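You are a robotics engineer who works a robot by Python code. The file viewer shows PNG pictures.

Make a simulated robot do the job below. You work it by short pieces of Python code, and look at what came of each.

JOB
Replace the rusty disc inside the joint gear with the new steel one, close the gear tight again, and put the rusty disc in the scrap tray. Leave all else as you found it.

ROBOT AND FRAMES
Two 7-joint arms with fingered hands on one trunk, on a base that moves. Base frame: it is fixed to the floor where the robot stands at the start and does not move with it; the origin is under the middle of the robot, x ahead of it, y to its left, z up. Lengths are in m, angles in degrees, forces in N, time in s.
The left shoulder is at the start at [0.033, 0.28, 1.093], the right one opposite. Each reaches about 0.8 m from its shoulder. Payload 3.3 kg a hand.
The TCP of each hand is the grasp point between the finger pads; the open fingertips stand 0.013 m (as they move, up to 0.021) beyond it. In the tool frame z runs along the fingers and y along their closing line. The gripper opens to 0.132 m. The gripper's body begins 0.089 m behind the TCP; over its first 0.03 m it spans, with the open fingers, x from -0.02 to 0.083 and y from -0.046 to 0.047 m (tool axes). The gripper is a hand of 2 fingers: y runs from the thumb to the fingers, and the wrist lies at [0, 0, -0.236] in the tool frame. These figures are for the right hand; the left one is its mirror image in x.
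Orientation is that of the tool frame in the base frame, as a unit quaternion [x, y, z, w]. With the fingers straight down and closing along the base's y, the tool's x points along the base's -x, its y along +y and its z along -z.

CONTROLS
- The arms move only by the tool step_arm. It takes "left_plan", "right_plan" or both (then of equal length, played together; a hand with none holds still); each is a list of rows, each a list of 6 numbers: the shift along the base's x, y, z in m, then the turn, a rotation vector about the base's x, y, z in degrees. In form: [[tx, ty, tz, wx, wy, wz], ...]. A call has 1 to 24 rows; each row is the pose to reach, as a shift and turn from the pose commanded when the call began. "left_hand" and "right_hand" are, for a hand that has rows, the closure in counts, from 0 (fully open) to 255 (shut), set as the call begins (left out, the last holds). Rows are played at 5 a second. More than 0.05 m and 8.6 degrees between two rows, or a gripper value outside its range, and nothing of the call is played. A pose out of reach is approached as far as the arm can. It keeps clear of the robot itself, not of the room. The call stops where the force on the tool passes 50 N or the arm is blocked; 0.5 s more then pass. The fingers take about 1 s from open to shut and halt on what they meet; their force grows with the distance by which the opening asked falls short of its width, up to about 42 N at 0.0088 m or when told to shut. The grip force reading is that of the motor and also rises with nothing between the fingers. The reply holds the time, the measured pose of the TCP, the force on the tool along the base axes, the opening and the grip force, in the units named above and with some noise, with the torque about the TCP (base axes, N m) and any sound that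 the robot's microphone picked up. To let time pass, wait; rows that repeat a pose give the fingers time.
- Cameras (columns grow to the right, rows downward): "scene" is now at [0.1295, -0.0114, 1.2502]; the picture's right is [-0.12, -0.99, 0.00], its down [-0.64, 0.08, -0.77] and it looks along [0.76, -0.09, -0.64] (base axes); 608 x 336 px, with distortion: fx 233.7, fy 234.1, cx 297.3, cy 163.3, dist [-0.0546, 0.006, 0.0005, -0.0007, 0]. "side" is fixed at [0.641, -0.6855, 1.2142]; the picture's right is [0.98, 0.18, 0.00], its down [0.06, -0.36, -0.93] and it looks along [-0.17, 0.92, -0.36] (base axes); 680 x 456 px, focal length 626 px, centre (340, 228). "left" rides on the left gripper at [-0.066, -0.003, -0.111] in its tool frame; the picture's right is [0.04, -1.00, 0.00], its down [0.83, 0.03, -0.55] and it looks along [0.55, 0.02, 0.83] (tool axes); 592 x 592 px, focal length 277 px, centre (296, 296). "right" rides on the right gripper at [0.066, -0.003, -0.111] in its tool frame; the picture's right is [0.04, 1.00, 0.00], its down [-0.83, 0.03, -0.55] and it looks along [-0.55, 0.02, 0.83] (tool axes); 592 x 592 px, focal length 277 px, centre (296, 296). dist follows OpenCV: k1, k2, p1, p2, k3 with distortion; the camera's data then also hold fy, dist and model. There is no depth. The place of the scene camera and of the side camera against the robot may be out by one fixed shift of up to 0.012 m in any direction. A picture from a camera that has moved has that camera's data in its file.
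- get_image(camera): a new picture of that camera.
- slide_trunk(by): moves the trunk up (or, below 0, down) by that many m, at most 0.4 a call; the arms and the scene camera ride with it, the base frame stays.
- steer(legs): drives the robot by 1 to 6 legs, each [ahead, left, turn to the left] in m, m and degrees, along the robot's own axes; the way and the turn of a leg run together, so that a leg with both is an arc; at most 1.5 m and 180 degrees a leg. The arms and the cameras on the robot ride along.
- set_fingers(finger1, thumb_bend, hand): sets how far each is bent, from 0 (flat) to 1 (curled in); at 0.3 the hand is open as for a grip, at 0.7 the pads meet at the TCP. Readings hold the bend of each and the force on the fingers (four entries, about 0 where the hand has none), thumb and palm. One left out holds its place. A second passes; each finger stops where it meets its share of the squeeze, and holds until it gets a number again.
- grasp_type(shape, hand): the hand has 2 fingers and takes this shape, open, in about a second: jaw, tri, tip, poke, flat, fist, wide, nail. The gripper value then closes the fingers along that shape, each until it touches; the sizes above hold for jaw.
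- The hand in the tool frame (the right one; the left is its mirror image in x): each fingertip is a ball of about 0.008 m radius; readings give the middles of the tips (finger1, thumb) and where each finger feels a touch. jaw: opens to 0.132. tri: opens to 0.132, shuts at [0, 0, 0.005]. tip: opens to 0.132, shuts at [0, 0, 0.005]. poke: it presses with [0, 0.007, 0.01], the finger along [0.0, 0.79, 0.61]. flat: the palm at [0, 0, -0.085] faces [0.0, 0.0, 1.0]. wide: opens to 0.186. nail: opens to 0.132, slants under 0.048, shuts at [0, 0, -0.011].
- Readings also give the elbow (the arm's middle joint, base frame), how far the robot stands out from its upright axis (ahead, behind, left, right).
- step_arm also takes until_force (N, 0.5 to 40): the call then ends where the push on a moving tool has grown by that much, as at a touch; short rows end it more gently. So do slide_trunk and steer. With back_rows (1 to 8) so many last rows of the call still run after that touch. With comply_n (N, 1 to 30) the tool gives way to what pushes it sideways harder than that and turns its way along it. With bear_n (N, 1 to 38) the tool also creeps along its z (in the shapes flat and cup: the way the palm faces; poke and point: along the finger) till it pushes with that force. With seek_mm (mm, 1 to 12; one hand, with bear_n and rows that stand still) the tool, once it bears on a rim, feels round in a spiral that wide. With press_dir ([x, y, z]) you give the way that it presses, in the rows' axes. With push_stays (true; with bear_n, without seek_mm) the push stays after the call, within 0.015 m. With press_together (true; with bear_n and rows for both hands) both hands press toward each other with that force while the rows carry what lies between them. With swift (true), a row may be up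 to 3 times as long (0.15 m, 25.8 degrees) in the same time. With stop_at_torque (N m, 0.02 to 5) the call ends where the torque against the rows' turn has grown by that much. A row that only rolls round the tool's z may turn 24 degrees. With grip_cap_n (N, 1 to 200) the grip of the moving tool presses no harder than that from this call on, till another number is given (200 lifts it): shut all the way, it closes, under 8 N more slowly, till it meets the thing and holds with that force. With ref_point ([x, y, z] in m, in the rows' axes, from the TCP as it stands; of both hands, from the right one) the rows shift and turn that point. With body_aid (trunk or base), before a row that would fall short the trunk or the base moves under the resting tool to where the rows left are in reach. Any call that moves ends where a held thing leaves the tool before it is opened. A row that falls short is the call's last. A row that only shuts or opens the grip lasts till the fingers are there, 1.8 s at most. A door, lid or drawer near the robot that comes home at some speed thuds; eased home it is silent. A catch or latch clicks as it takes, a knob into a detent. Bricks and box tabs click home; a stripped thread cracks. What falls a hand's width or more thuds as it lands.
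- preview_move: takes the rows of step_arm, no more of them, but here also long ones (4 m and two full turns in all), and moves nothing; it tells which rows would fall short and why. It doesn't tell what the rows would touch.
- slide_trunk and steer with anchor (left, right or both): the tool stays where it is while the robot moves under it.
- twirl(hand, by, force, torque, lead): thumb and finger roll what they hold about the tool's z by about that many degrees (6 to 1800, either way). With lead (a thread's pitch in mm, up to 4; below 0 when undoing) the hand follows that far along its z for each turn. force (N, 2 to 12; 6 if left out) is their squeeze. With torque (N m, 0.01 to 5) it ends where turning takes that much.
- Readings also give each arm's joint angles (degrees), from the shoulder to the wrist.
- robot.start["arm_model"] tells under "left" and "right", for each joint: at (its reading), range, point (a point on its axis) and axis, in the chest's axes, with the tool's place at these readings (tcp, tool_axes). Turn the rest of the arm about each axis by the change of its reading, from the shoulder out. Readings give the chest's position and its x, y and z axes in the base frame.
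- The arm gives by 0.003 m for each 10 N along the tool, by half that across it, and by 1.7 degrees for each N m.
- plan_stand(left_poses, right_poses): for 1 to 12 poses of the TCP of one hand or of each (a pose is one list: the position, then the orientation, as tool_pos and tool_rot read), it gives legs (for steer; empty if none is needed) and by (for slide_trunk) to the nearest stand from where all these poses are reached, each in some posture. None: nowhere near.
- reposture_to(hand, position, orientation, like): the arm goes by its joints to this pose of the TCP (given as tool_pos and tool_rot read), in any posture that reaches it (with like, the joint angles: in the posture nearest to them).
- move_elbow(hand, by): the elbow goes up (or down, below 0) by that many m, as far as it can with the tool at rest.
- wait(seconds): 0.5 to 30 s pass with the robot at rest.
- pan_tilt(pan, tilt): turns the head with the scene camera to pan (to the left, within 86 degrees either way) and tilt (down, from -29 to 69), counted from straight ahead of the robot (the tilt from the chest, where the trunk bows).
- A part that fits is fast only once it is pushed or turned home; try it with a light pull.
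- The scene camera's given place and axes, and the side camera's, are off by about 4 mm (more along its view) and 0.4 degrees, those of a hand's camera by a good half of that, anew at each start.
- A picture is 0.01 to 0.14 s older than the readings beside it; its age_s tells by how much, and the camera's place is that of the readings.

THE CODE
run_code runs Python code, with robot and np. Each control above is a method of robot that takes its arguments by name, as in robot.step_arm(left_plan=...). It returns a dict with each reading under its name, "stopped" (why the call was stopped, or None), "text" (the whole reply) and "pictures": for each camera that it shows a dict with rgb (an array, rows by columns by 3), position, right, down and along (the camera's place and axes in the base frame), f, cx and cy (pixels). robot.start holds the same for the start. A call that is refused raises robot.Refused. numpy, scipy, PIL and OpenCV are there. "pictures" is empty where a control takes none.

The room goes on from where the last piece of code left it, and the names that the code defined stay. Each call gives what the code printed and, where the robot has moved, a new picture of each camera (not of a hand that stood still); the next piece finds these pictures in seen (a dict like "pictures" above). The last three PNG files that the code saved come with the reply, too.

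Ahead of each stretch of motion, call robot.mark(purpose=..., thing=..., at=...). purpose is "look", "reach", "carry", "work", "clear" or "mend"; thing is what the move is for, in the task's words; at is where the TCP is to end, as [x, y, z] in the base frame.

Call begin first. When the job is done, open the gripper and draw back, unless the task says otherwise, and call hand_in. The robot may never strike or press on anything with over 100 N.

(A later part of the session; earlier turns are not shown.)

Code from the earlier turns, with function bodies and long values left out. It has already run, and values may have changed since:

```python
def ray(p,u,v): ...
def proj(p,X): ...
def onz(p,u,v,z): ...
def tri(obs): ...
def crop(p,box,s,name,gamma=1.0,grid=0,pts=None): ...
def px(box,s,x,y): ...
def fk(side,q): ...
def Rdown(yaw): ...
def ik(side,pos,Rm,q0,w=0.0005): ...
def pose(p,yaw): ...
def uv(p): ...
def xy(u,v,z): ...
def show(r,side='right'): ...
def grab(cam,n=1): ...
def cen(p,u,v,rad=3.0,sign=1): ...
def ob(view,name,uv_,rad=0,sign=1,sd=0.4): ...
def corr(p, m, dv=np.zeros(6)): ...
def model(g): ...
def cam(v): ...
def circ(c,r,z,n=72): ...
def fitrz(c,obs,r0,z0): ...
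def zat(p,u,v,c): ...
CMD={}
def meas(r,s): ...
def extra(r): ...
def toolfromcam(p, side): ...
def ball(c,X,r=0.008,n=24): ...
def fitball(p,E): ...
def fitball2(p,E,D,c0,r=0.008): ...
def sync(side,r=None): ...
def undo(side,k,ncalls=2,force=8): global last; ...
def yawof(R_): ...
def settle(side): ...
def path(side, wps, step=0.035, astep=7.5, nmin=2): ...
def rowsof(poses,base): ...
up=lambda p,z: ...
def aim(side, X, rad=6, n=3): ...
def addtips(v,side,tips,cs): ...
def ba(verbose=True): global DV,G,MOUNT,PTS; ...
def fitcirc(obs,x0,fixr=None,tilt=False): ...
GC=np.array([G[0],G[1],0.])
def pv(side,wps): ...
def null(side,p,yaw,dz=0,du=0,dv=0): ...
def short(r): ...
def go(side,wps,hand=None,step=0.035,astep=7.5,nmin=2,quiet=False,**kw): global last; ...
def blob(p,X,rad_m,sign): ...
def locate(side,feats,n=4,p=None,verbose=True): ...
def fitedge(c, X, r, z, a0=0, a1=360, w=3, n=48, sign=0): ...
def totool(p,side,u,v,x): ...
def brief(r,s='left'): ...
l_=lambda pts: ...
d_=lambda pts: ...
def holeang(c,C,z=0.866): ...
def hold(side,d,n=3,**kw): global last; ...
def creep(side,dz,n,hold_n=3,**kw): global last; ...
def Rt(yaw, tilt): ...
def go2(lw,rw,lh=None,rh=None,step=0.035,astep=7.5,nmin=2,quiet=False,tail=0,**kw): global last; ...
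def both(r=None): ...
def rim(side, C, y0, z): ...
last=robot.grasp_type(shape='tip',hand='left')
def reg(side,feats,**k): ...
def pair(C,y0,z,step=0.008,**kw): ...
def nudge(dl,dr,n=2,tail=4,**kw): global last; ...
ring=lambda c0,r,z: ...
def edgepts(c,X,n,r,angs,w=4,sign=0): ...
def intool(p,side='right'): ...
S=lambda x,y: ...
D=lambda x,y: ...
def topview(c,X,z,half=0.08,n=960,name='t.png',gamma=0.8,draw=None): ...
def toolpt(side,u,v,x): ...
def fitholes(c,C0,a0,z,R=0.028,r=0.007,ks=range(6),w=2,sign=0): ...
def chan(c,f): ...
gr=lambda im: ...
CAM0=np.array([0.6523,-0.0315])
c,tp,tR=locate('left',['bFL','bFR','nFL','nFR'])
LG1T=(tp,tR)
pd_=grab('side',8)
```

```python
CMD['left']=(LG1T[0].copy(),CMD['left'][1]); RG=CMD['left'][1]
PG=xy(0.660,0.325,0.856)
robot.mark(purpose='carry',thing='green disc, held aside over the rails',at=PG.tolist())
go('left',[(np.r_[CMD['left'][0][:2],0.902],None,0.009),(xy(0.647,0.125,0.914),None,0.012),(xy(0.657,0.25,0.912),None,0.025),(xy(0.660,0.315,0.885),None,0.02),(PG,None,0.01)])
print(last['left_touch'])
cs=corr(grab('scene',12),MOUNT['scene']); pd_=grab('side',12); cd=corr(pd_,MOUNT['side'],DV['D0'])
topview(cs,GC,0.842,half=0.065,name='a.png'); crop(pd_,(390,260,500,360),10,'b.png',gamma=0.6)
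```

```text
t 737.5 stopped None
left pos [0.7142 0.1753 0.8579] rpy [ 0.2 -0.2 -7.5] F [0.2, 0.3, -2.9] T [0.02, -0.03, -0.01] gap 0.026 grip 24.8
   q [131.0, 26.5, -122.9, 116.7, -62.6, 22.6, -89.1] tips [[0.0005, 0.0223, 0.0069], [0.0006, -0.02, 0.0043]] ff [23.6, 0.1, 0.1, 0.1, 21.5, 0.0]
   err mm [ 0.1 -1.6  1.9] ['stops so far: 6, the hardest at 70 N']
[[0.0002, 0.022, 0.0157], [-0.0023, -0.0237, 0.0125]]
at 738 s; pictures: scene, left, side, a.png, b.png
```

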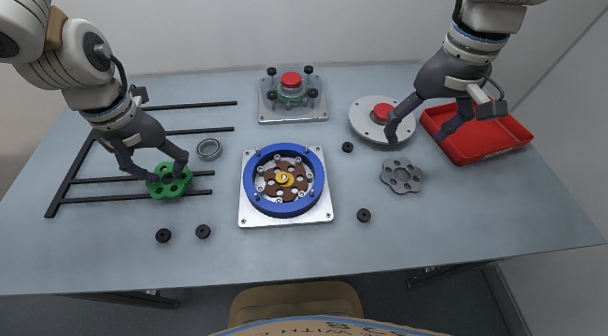

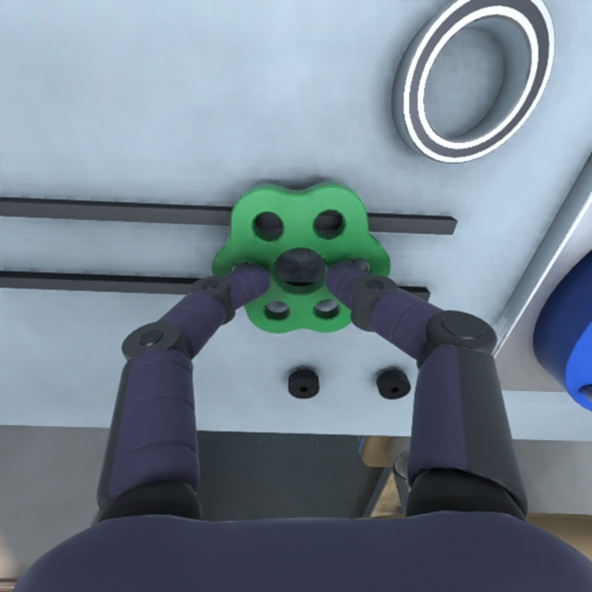

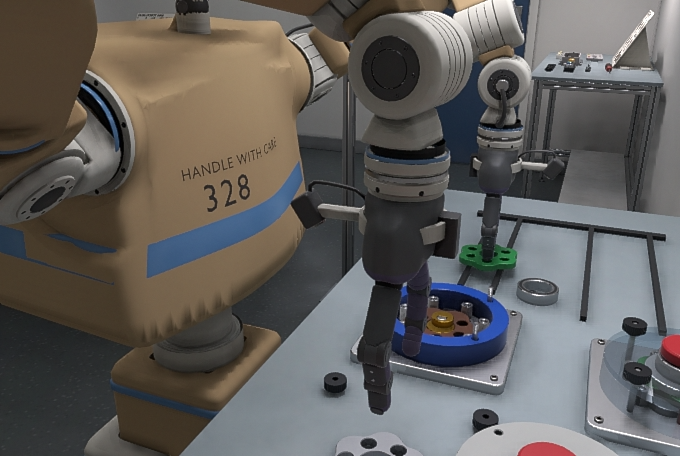

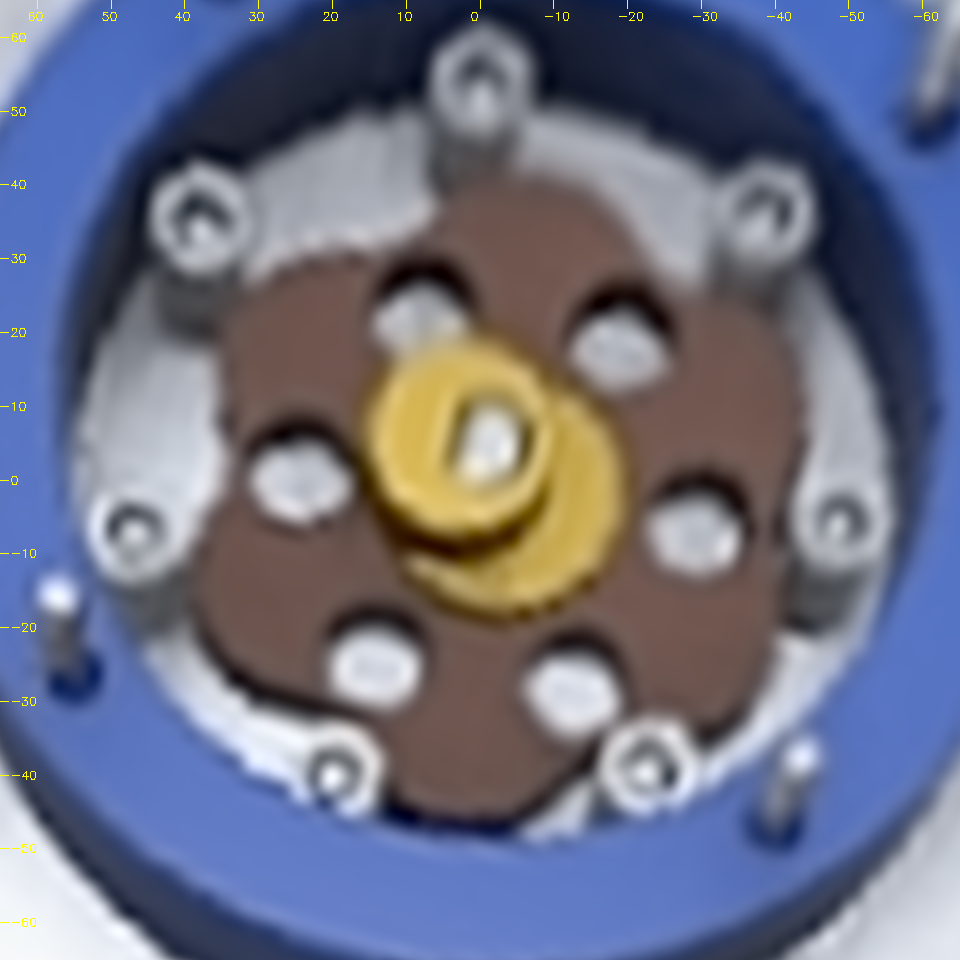

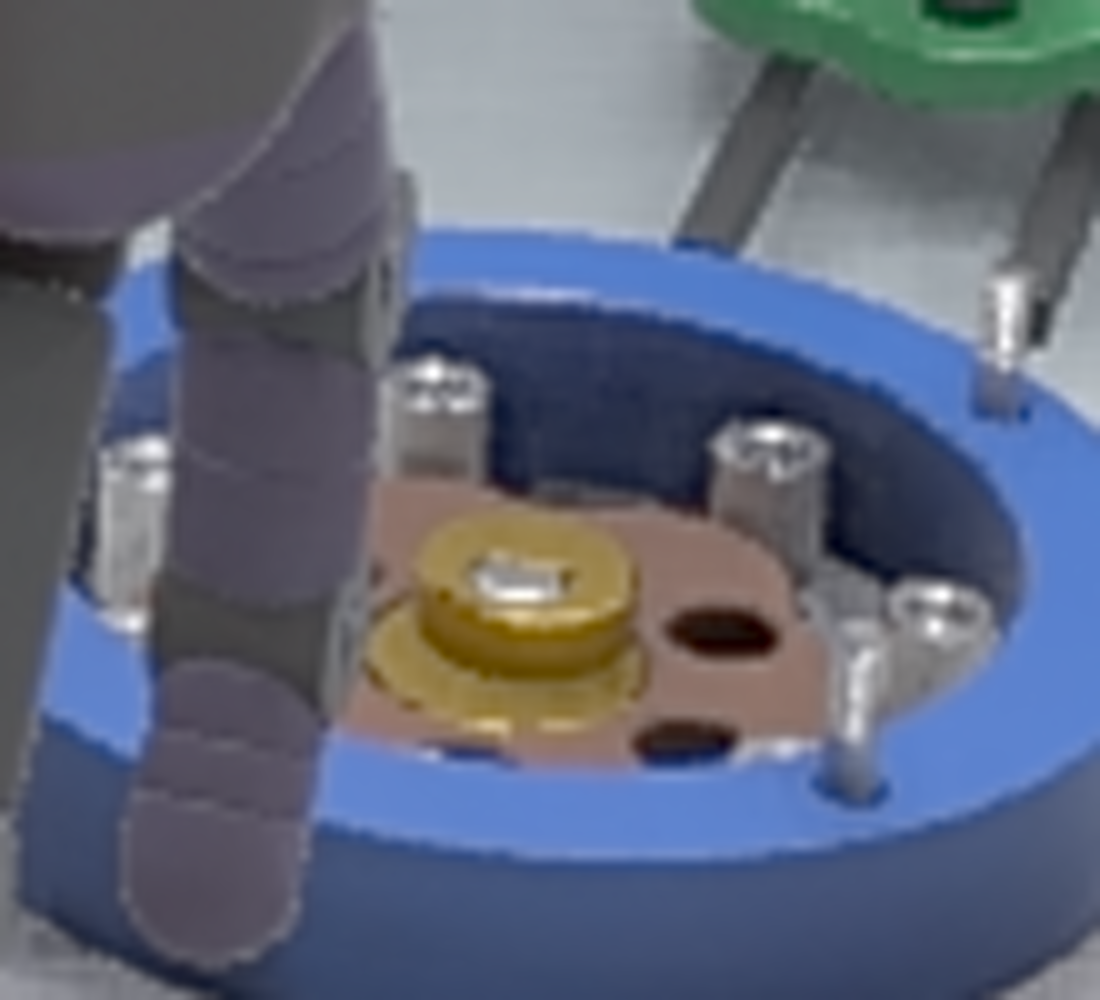

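```python
robot.mark(purpose='reach',thing='brass cam',at=[CAM0[0],CAM0[1],0.857])
CMD['right']=(meas(last,'right')[0],CMD['right'][1])
go('right',[(xy(0.648,0.06,0.92),-12.2),(np.r_[CAM0,0.895],-12.2,0.025)],hand=183,grip_cap_n=6)
c=reg('right',['bNL','bNR','nNL','nNR'],n=12); R_IN=c
cs=corr(grab('scene',12),MOUNT['scene']); pd_=grab('side',12); cd=corr(pd_,MOUNT['side'],DV['D0'])
topview(c,GC,0.842,half=0.06,name='a.png'); crop(pd_,(390,260,500,360),10,'b.png',gamma=0.6)
print(last['left_finger_gap'],last['left_finger_force'],last['left_tool_pos'])
```

```text
t 740.0 stopped None
right pos [ 0.651  -0.0314  0.8925] rpy [ -0.4   0.3 -12.4] F [0.8, -0.1, 0.6] T [0.03, -0.02, 0.02] gap 0.0374 grip 0.0
   q [129.2, -12.2, -108.2, 86.5, -65.9, 36.1, 101.0] tips [[0.0005, 0.0253, 0.0048], [0.0002, -0.0263, 0.0036]] ff [0.0, 0.0, 0.0, 0.0, 0.0, 0.1]
   err mm [-1.3  0.1 -2.5] ['stops so far: 6, the hardest at 70 N']
loc dv [ 0.6 -0.3  0.6 -0.1  0.   0.4] res [-0.1 -0.4  0.1  0.   0.2  0.1 -0.2  0.3] tool [ 0.6514 -0.0304  0.8937]
0.026 24.9 [0.7149, 0.1774, 0.8592]
at 740 s; pictures: scene, right, side, a.png, b.png
```

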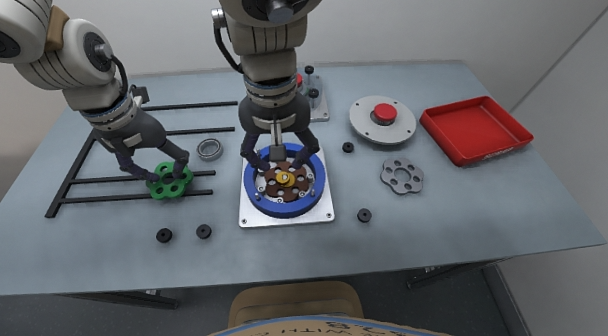

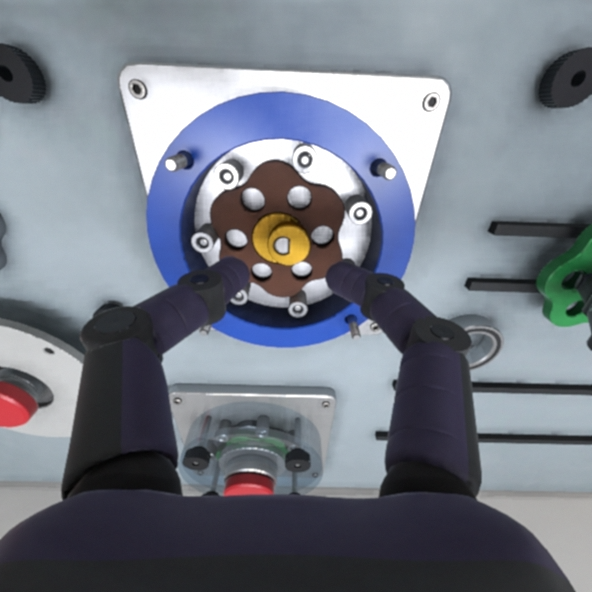

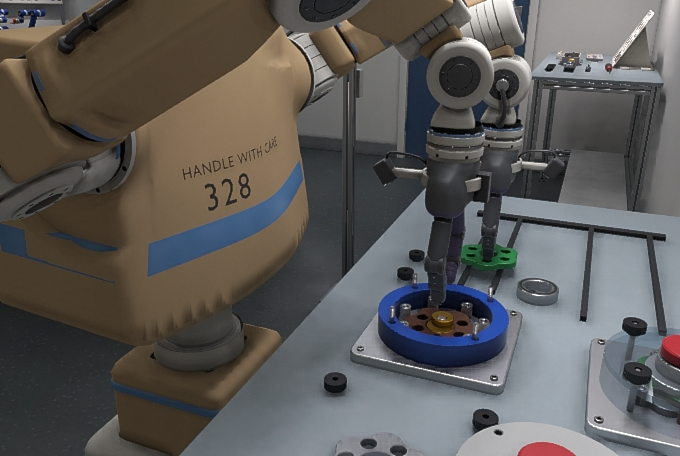

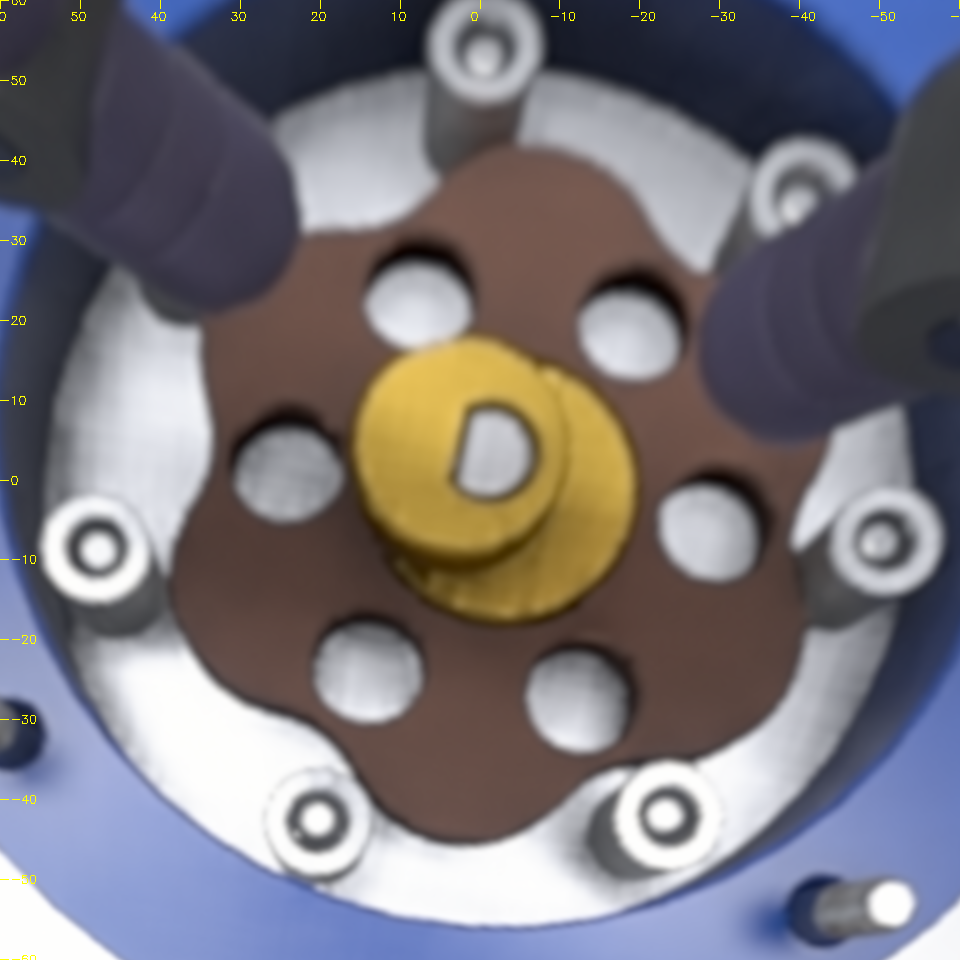

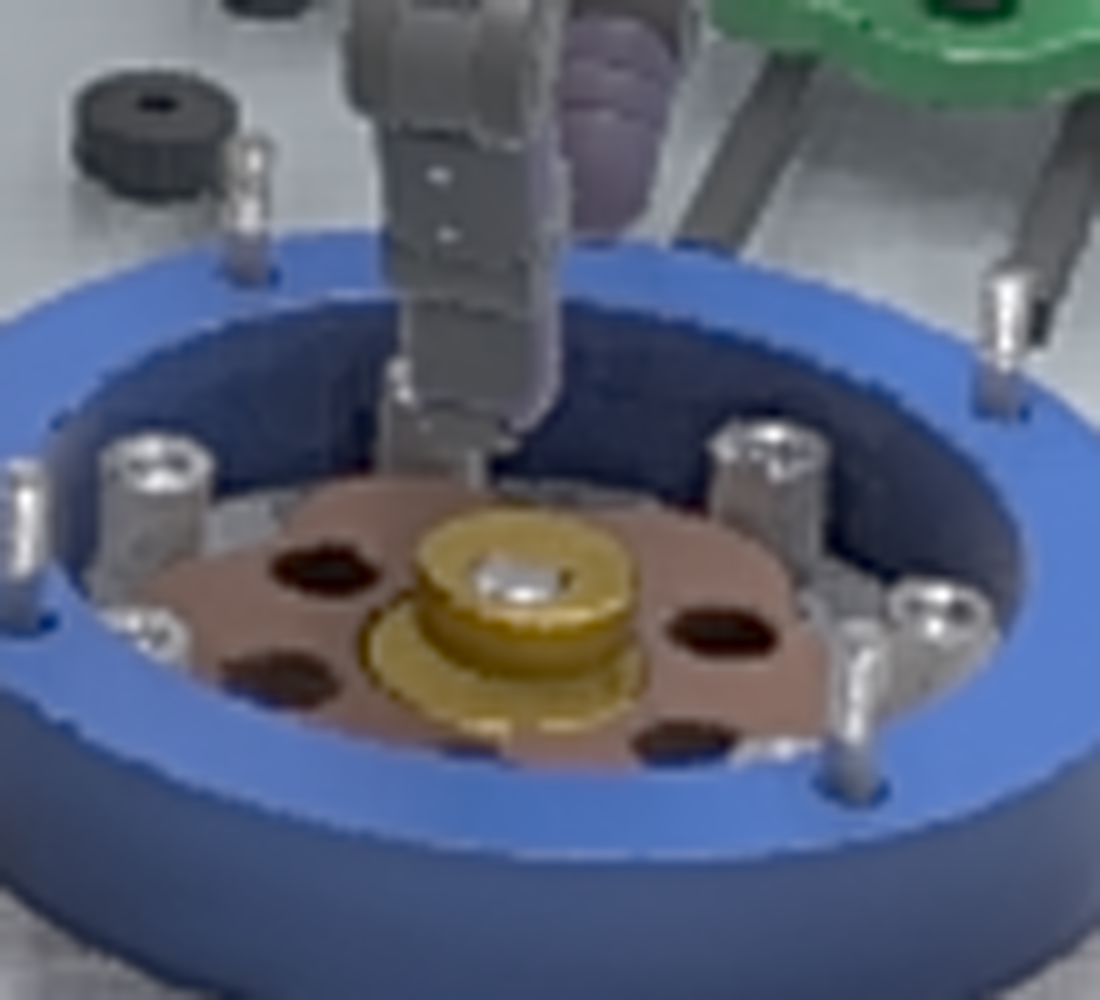

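```python
br=lambda im:im[...,0]-0.5*(im[...,1]+im[...,2])
RD=np.array([0.6508,-0.0376])
ye=lambda im:im[...,0]+im[...,1]-2*im[...,2]
for z in (0.841,0.842,0.843):
    print(z); fitholes(chan(c,br),RD,22.4,z,R=0.0275,sign=1,ks=[1,2,3,4,5],w=1.5)
    for nm,cc in (('R',c),('S',cs),('D',cd)):
        print('  lower cam',nm,fitedge(chan(cc,ye),RD,0.0165,z,a0=160,a1=320,w=3,sign=-1))
for z in (0.8495,0.8505):
    print('upper',z,fitedge(chan(c,ye),CAM0,0.0129,z,a0=-20,a1=130,w=2,sign=-1))
# side camera holes
hs=[(390+326/10-.5,260+569/10-.5),(390+280/10-.5,260+680/10-.5),(390+723/10-.5,260+632/10-.5),(390+685/10-.5,260+742/10-.5)]
for q in hs: print([np.round((onz(cd,*q,z)[:2]-RD)*1000,1) for z in (0.841,0.842,0.843)])
print([np.round(27.5*np.array([np.cos(np.radians(a_)),np.sin(np.radians(a_))]),1) for a_ in (142.4,202.4,22.4,-37.6)])
```

```text
0.841
centre [ 0.6496 -0.0374] relGC [-1.87 -2.72] ang 22.35 R 27.24 r [6.93 7.01 7.05 7.25 6.95] res [-0.03 -0.08 -0.04  0.16  0.02 -0.09  0.01  0.19  0.01 -0.07]
  lower cam R (array([ 0.6507, -0.0378,  0.0164]), np.float64(0.03348121561888573))
  lower cam S (array([ 0.6509, -0.0379,  0.0163]), np.float64(0.13073519928262847))
  lower cam D (array([ 0.6514, -0.0373,  0.0166]), np.float64(0.1462252961366324))
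0.842
centre [ 0.6492 -0.0372] relGC [-2.25 -2.58] ang 22.34 R 27.08 r [6.89 6.97 7.   7.19 6.91] res [-0.02 -0.08 -0.06  0.14  0.03 -0.09 -0.01  0.19 -0.   -0.05]
  lower cam R (array([ 0.6503, -0.0376,  0.0163]), np.float64(0.037233349758955536))
  lower cam S (array([ 0.6503, -0.0378,  0.0163]), np.float64(0.13477703187902285))
  lower cam D (array([ 0.6514, -0.0389,  0.0167]), np.float64(0.1447044487128367))
0.843
centre [ 0.6489 -0.0371] relGC [-2.61 -2.45] ang 22.35 R 26.93 r [6.86 6.93 6.97 7.17 6.88] res [-0.02 -0.08 -0.05  0.15  0.02 -0.1   0.01  0.17 -0.   -0.05]
  lower cam R (array([ 0.65  , -0.0375,  0.0162]), np.float64(0.03515716798709566))
  lower cam S (array([ 0.6498, -0.0376,  0.0163]), np.float64(0.13218278396877164))
  lower cam D (array([ 0.6512, -0.0403,  0.0166]), np.float64(0.14026623952014505))
upper 0.8495 (array([ 0.6525, -0.0317,  0.0129]), np.float64(0.08208600193014386))
upper 0.8505 (array([ 0.652 , -0.0316,  0.0129]), np.float64(0.070760779564011))
[array([-22. ,  18.1]), array([-21.9,  16.3]), array([-21.9,  14.5])]
[array([-25.9,  -9. ]), array([-25.8, -10.8]), array([-25.8, -12.5])]
[array([25. , 11.4]), array([24.9,  9.6]), array([24.8,  7.8])]
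[array([ 20.6, -14.7]), array([ 20.5, -16.4]), array([ 20.4, -18.1])]
[array([-21.8,  16.8]), array([-25.4, -10.5]), array([25.4, 10.5]), array([ 21.8, -16.8])]
at 740 s; pictures: none, as the robot has not moved
```

```python
RD=np.array([0.6507,-0.0377]); RANG=22.35; CAM0=np.array([0.6523,-0.0316])
go('right',[(np.r_[CAM0,0.863],-12.2)],step=0.012)
c=reg('right',['bNL','bNR','nNL','nNR'])
go('right',[(np.r_[CAM0,0.8562],-12.2)],step=0.0025,until_force=3)
c,tp,tR=locate('right',['bNL','bNR','nNL','nNR']); print(last.get('right_touch'))
crop(c,(160,150,420,350),4.5,'a.png',gamma=0.7)
pd_=grab('side',8); crop(pd_,(390,260,500,360),10,'b.png',gamma=0.6)
```

```text
t 741.8 stopped None
right pos [ 0.6528 -0.0329  0.8633] rpy [  0.   -0.1 -12.5] F [-0.8, 0.0, -0.3] T [-0.05, 0.0, -0.03] gap 0.0374 grip 0.1
   q [125.6, -12.2, -110.6, 88.8, -62.6, 31.1, 103.3] tips [[0.0005, 0.0253, 0.0048], [0.0002, -0.0263, 0.0036]] ff [0.1, 0.1, 0.0, 0.1, 0.0, 0.1]
   err mm [ 0.5 -1.3  0.3] ['stops so far: 6, the hardest at 70 N']
loc dv [ 0.5  0.1 -0.1  0.1 -0.  -0.2] res [-0.4 -0.2  0.5 -0.3  0.2  0.3 -0.2  0.2] tool [ 0.6525 -0.0318  0.8631]
t 743.2 stopped None
right pos [ 0.6543 -0.0324  0.8573] rpy [  0.3  -0.2 -12.3] F [-0.3, 1.0, -0.5] T [-0.02, -0.04, 0.03] gap 0.0374 grip 0.0
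   q [124.8, -12.1, -111.0, 88.9, -62.2, 30.3, 103.1] tips [[0.0005, 0.0253, 0.0048], [0.0002, -0.0263, 0.0036]] ff [0.0, 0.1, 0.0, 0.0, 0.0, 0.0]
   err mm [ 2.  -0.8  1.1] ['stops so far: 6, the hardest at 70 N']
loc dv [ 0.1 -0.9  0.6 -0.2 -0.   0.6] res [-0.5 -0.5  0.3  0.   0.5  0.  -0.4  0.4] tool [ 0.6532 -0.0323  0.8578]
None
at 743 s; pictures: scene, right, side, a.png, b.png
```

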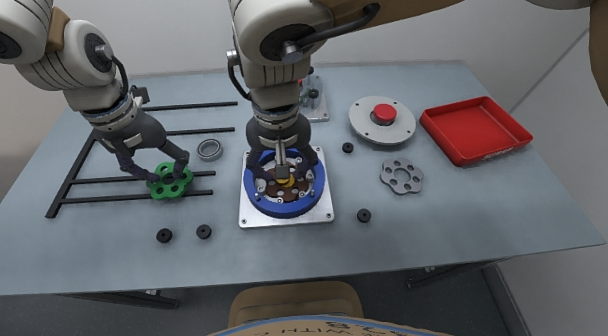

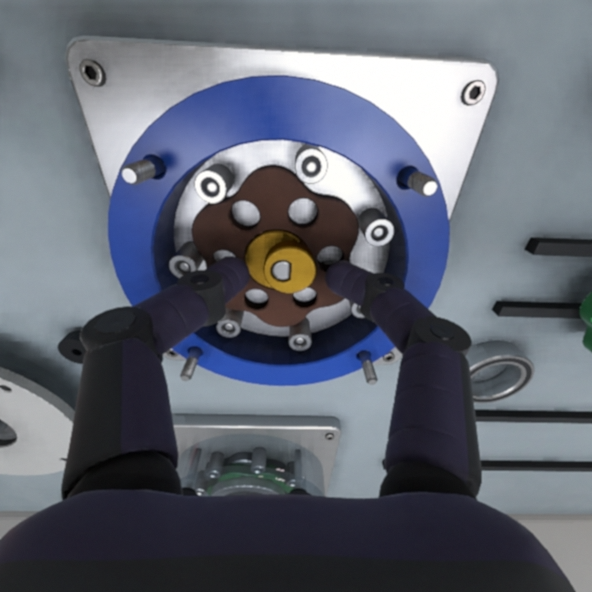

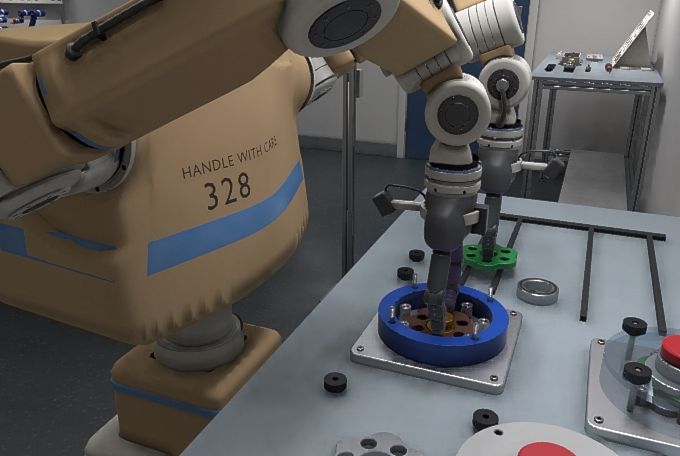

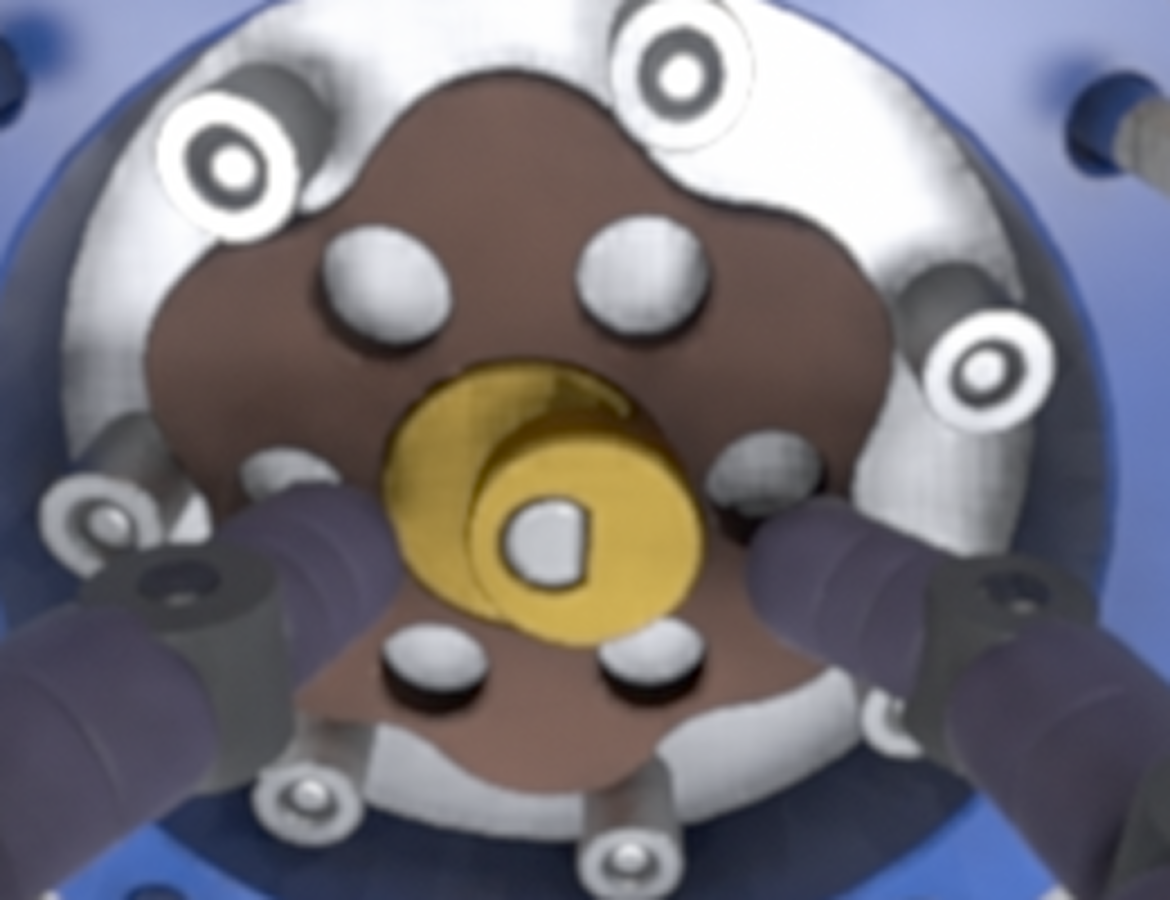

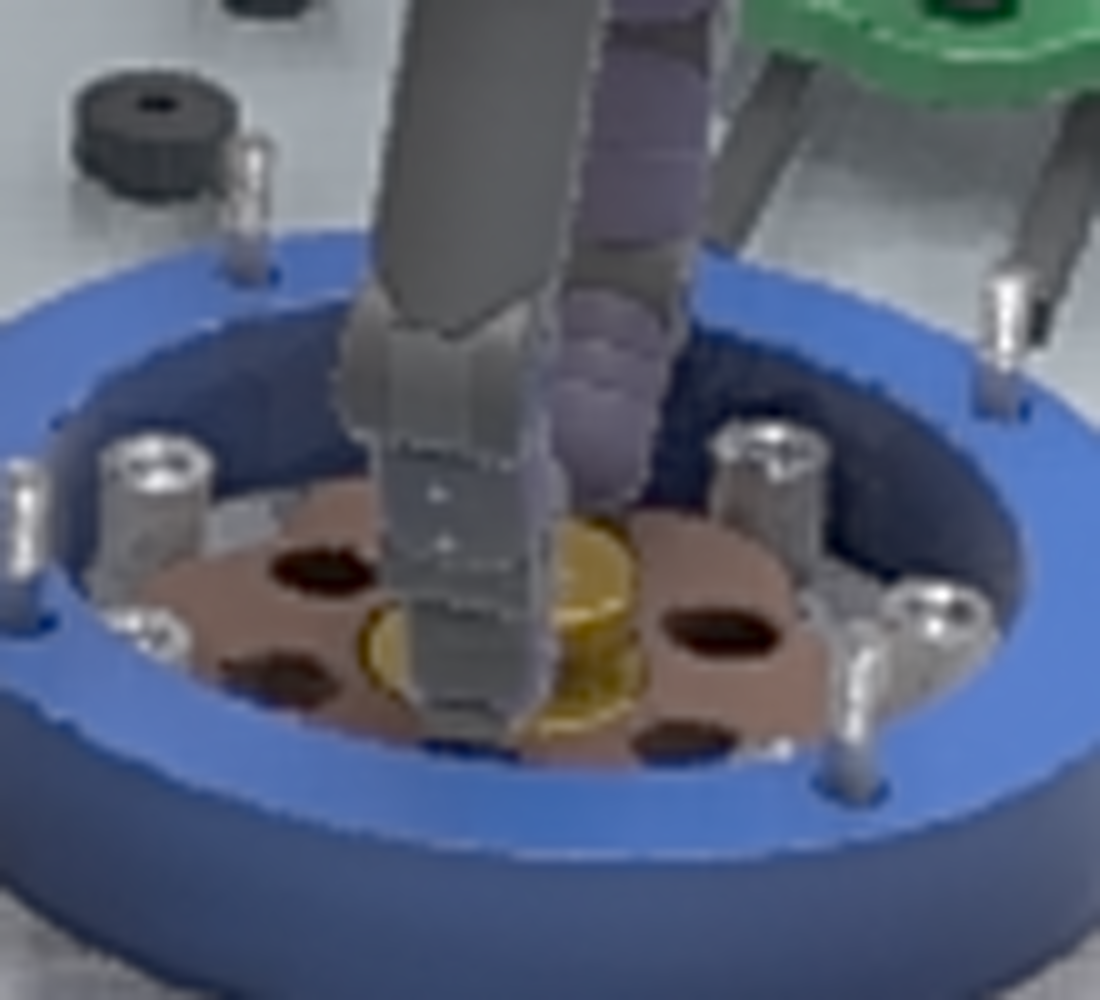

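```python
hold('right',[-0.0005,0.0011,-0.0013],2)
hold('right',[0,0,0],3,right_hand=213,grip_cap_n=8)
c,tp,tR=locate('right',['bNL','bNR','nNL','nNR'])
crop(c,(160,150,420,350),4.5,'a.png',gamma=0.7)
```

```text
743.8 pos [0.652, -0.0309, 0.8558] rpy [  0.3  -0.2 -12.3] mF None T [0.02, 0.0, -0.03] gap 0.0374 grip 0.1 ff 0.0 0.0
     tips [[0.5, 25.3, 4.8], [0.2, -26.3, 3.6]] touch [] None
745.4 pos [0.6522, -0.0308, 0.8562] rpy [  0.3  -0.2 -12.3] mF [0.08, 0.28, 0.26] T [0.0, -0.02, 0.01] gap 0.0236 grip 4.9 ff 4.3 3.8
     tips [[-0.3, 18.3, 5.2], [-0.2, -17.8, 4.2]] touch [[-0.3, 12.9, 6.9], [0.5, -12.9, 7.4]] None
loc dv [ 0.6  0.6  0.   0.2 -0.   0. ] res [-0.4 -0.3  0.8 -0.2  0.2  0.2 -0.3  0.2] tool [ 0.6527 -0.0317  0.8568]
at 745 s; pictures: scene, right, side, a.png
```

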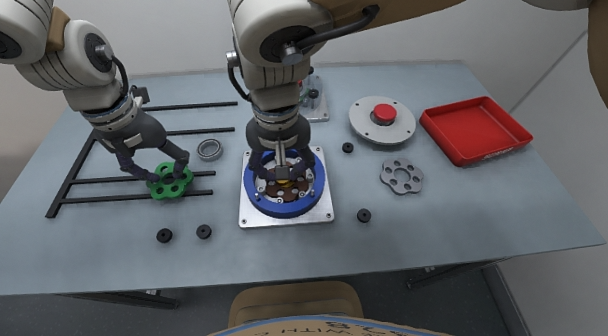

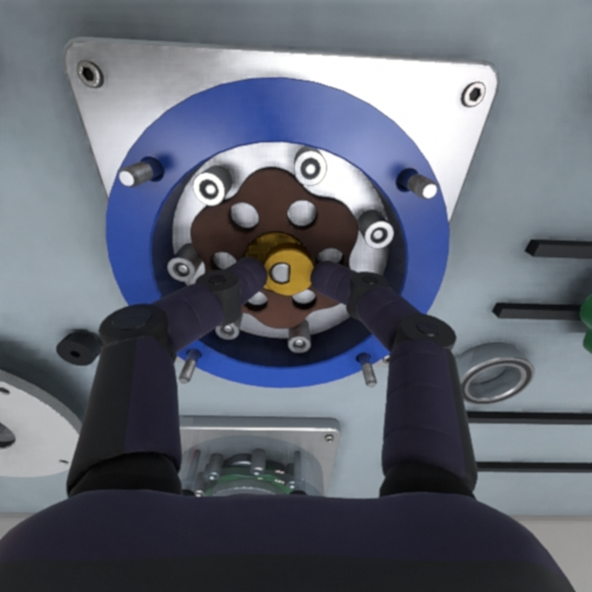

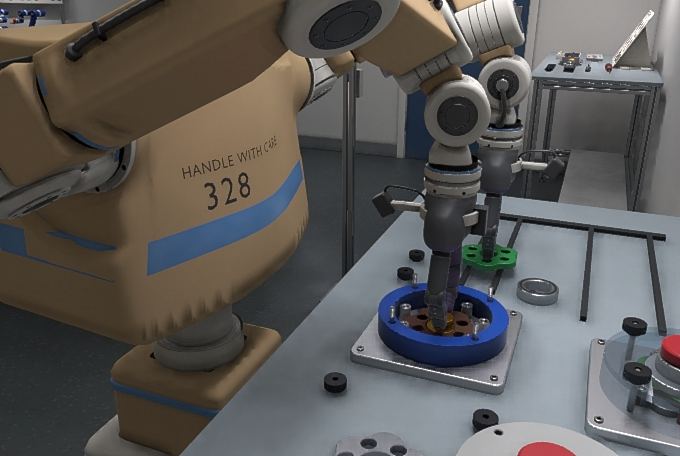

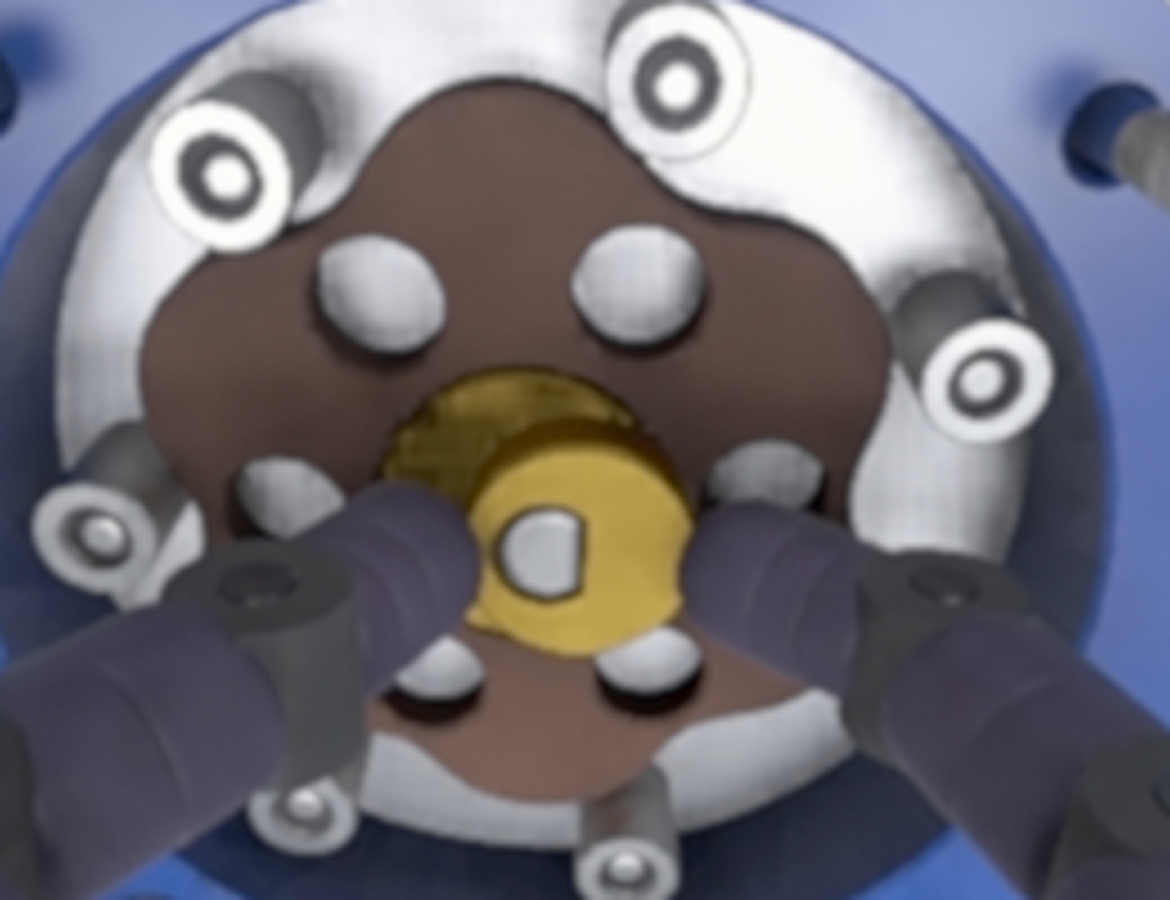

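```python
CAMGRIP=(tp.copy(),tR)
robot.mark(purpose='carry',thing='brass cam, lifted off its shaft',at=[CAM0[0],CAM0[1],0.90])
creep('right',0.006,4,2)
c,tp,tR=locate('right',['bNL','bNR','nNL','nNR'])
crop(c,(160,150,420,350),4.5,'a.png',gamma=0.7)
pd_=grab('side',8); crop(pd_,(390,260,500,360),10,'b.png',gamma=0.6)
```

```text
747.0 pos [0.653, -0.0327, 0.8611] mF [0.15, 1.2, 0.3] T [0.03, 0.0, -0.03] gap 0.0224 grip 0.1 ff 0.0 0.1
     tips [[0.0, 19.8, 4.6], [-0.1, -19.3, 5.8]] touch [] stopped in row 6 (right hand): the held thing left the tool; the commanded pose is now the measured one
loc dv [ 1.1  0.1  0.7  0.1 -0.1  0.2] res [-0.3 -0.3  0.5 -0.1  0.3  0.2 -0.5  0.2] tool [ 0.6526 -0.0325  0.861 ]
at 747 s; pictures: scene, right, side, a.png, b.png
```

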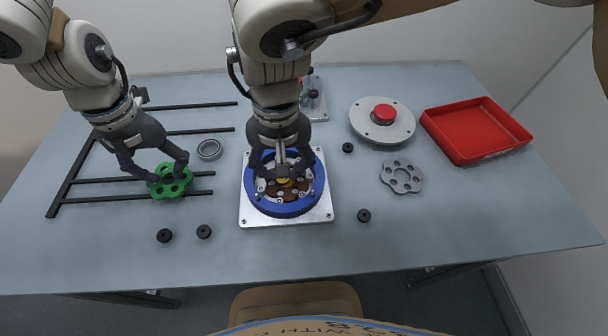

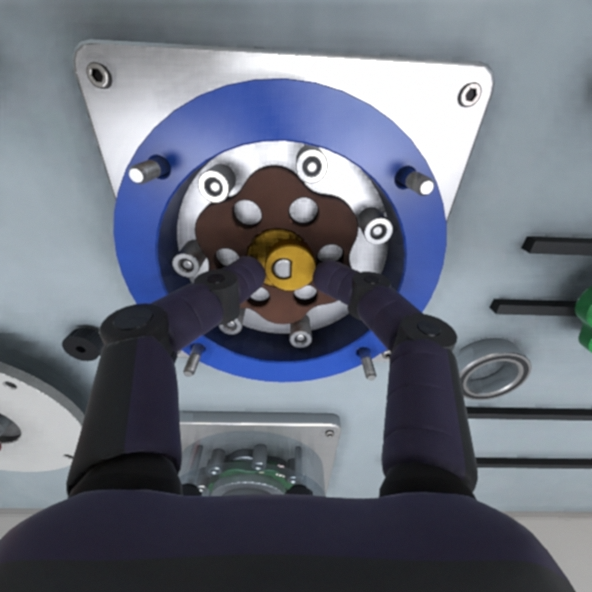

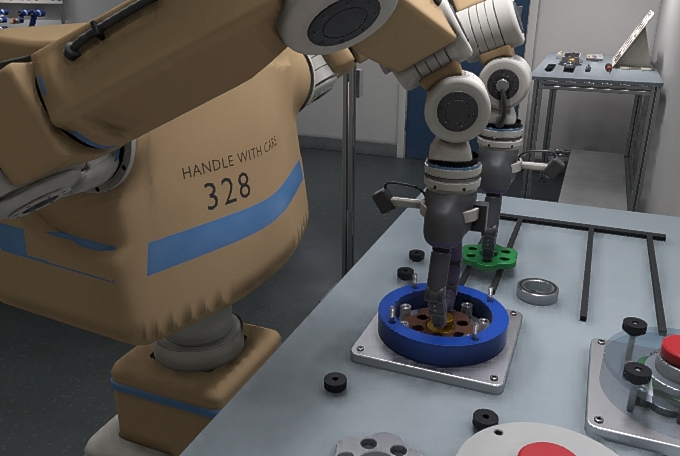

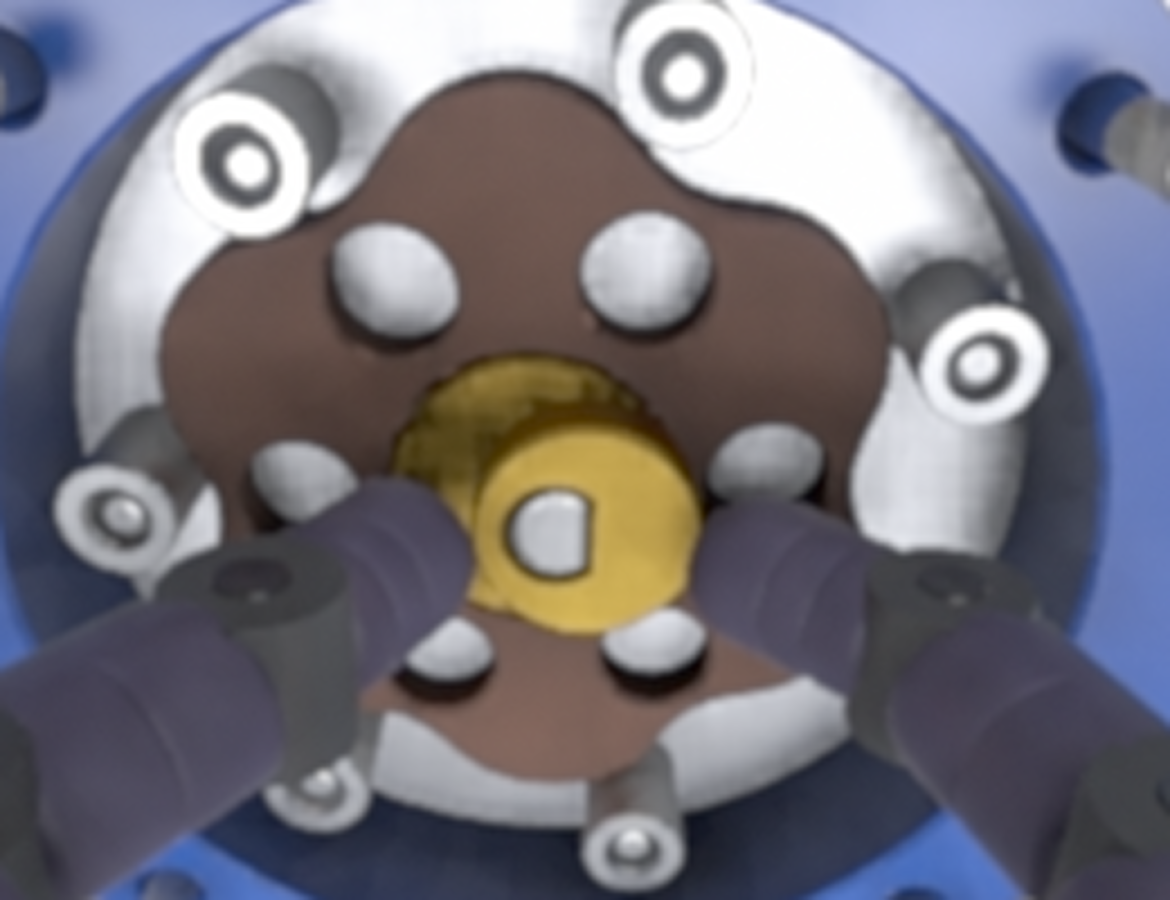

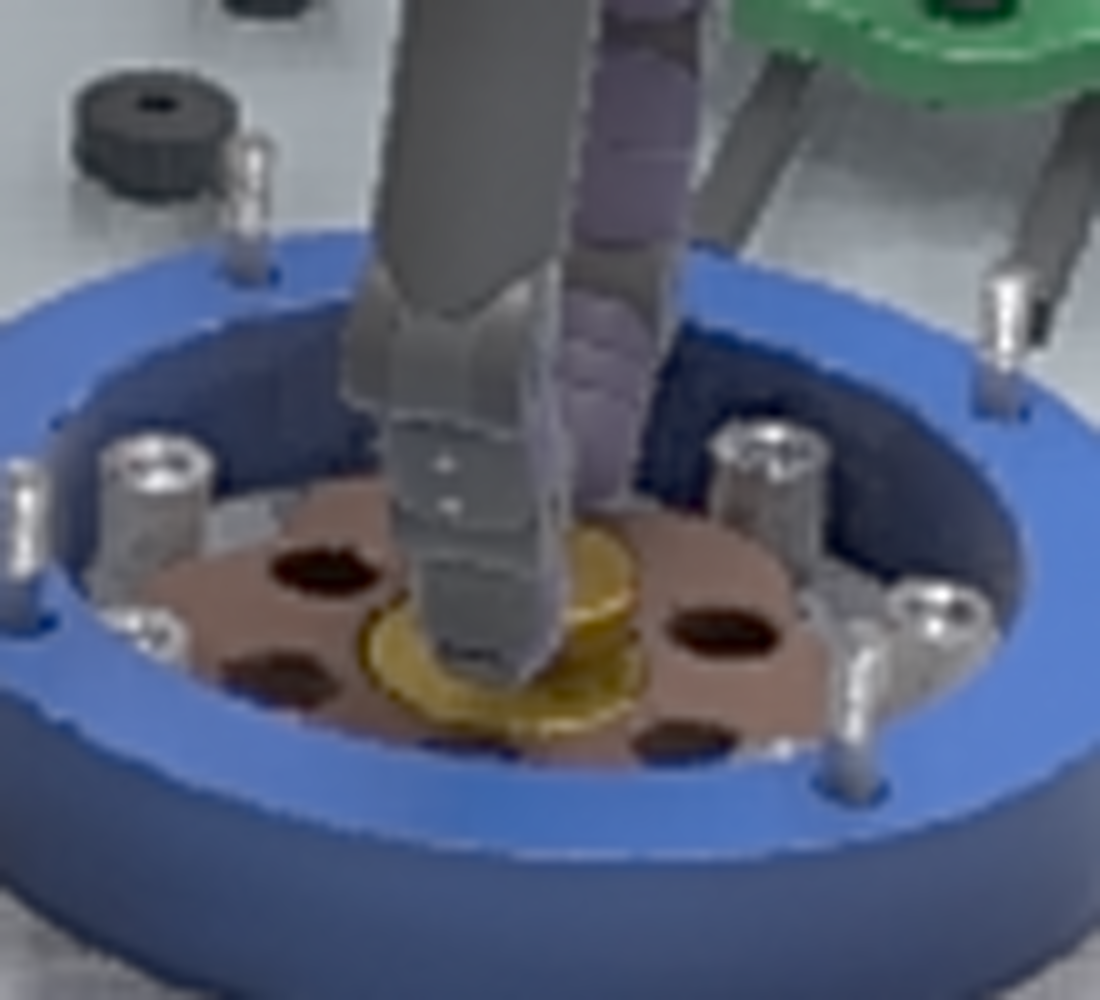

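```python
robot.mark(purpose='mend',thing='brass cam, gripped anew by the nails',at=[CAM0[0],CAM0[1],0.860])
hold('right',[0,0.0008,-0.0007],4,right_hand=243,grip_cap_n=16)
c,tp,tR=locate('right',['bNL','bNR','nNL','nNR'])
crop(c,(160,150,420,350),4.5,'a.png',gamma=0.7)
```

```text
748.2 pos [0.6525, -0.032, 0.8637] rpy [  0.4  -0.2 -12.3] mF [0.29, 0.87, 2.03] T [0.07, 0.01, -0.03] gap 0.0123 grip 10.1 ff 8.1 6.8
     tips [[0.7, 14.4, 5.4], [0.4, -12.4, 4.6]] touch [[0.2, 13.3, 13.0], [0.7, -13.6, 13.2]] None
loc dv [ 1.  -0.5  0.4 -0.1 -0.1  0.6] res [-0.4 -0.5  0.4  0.   0.3  0.  -0.4  0.4] tool [ 0.6529 -0.0315  0.8619]
at 748 s; pictures: scene, right, side, a.png
```

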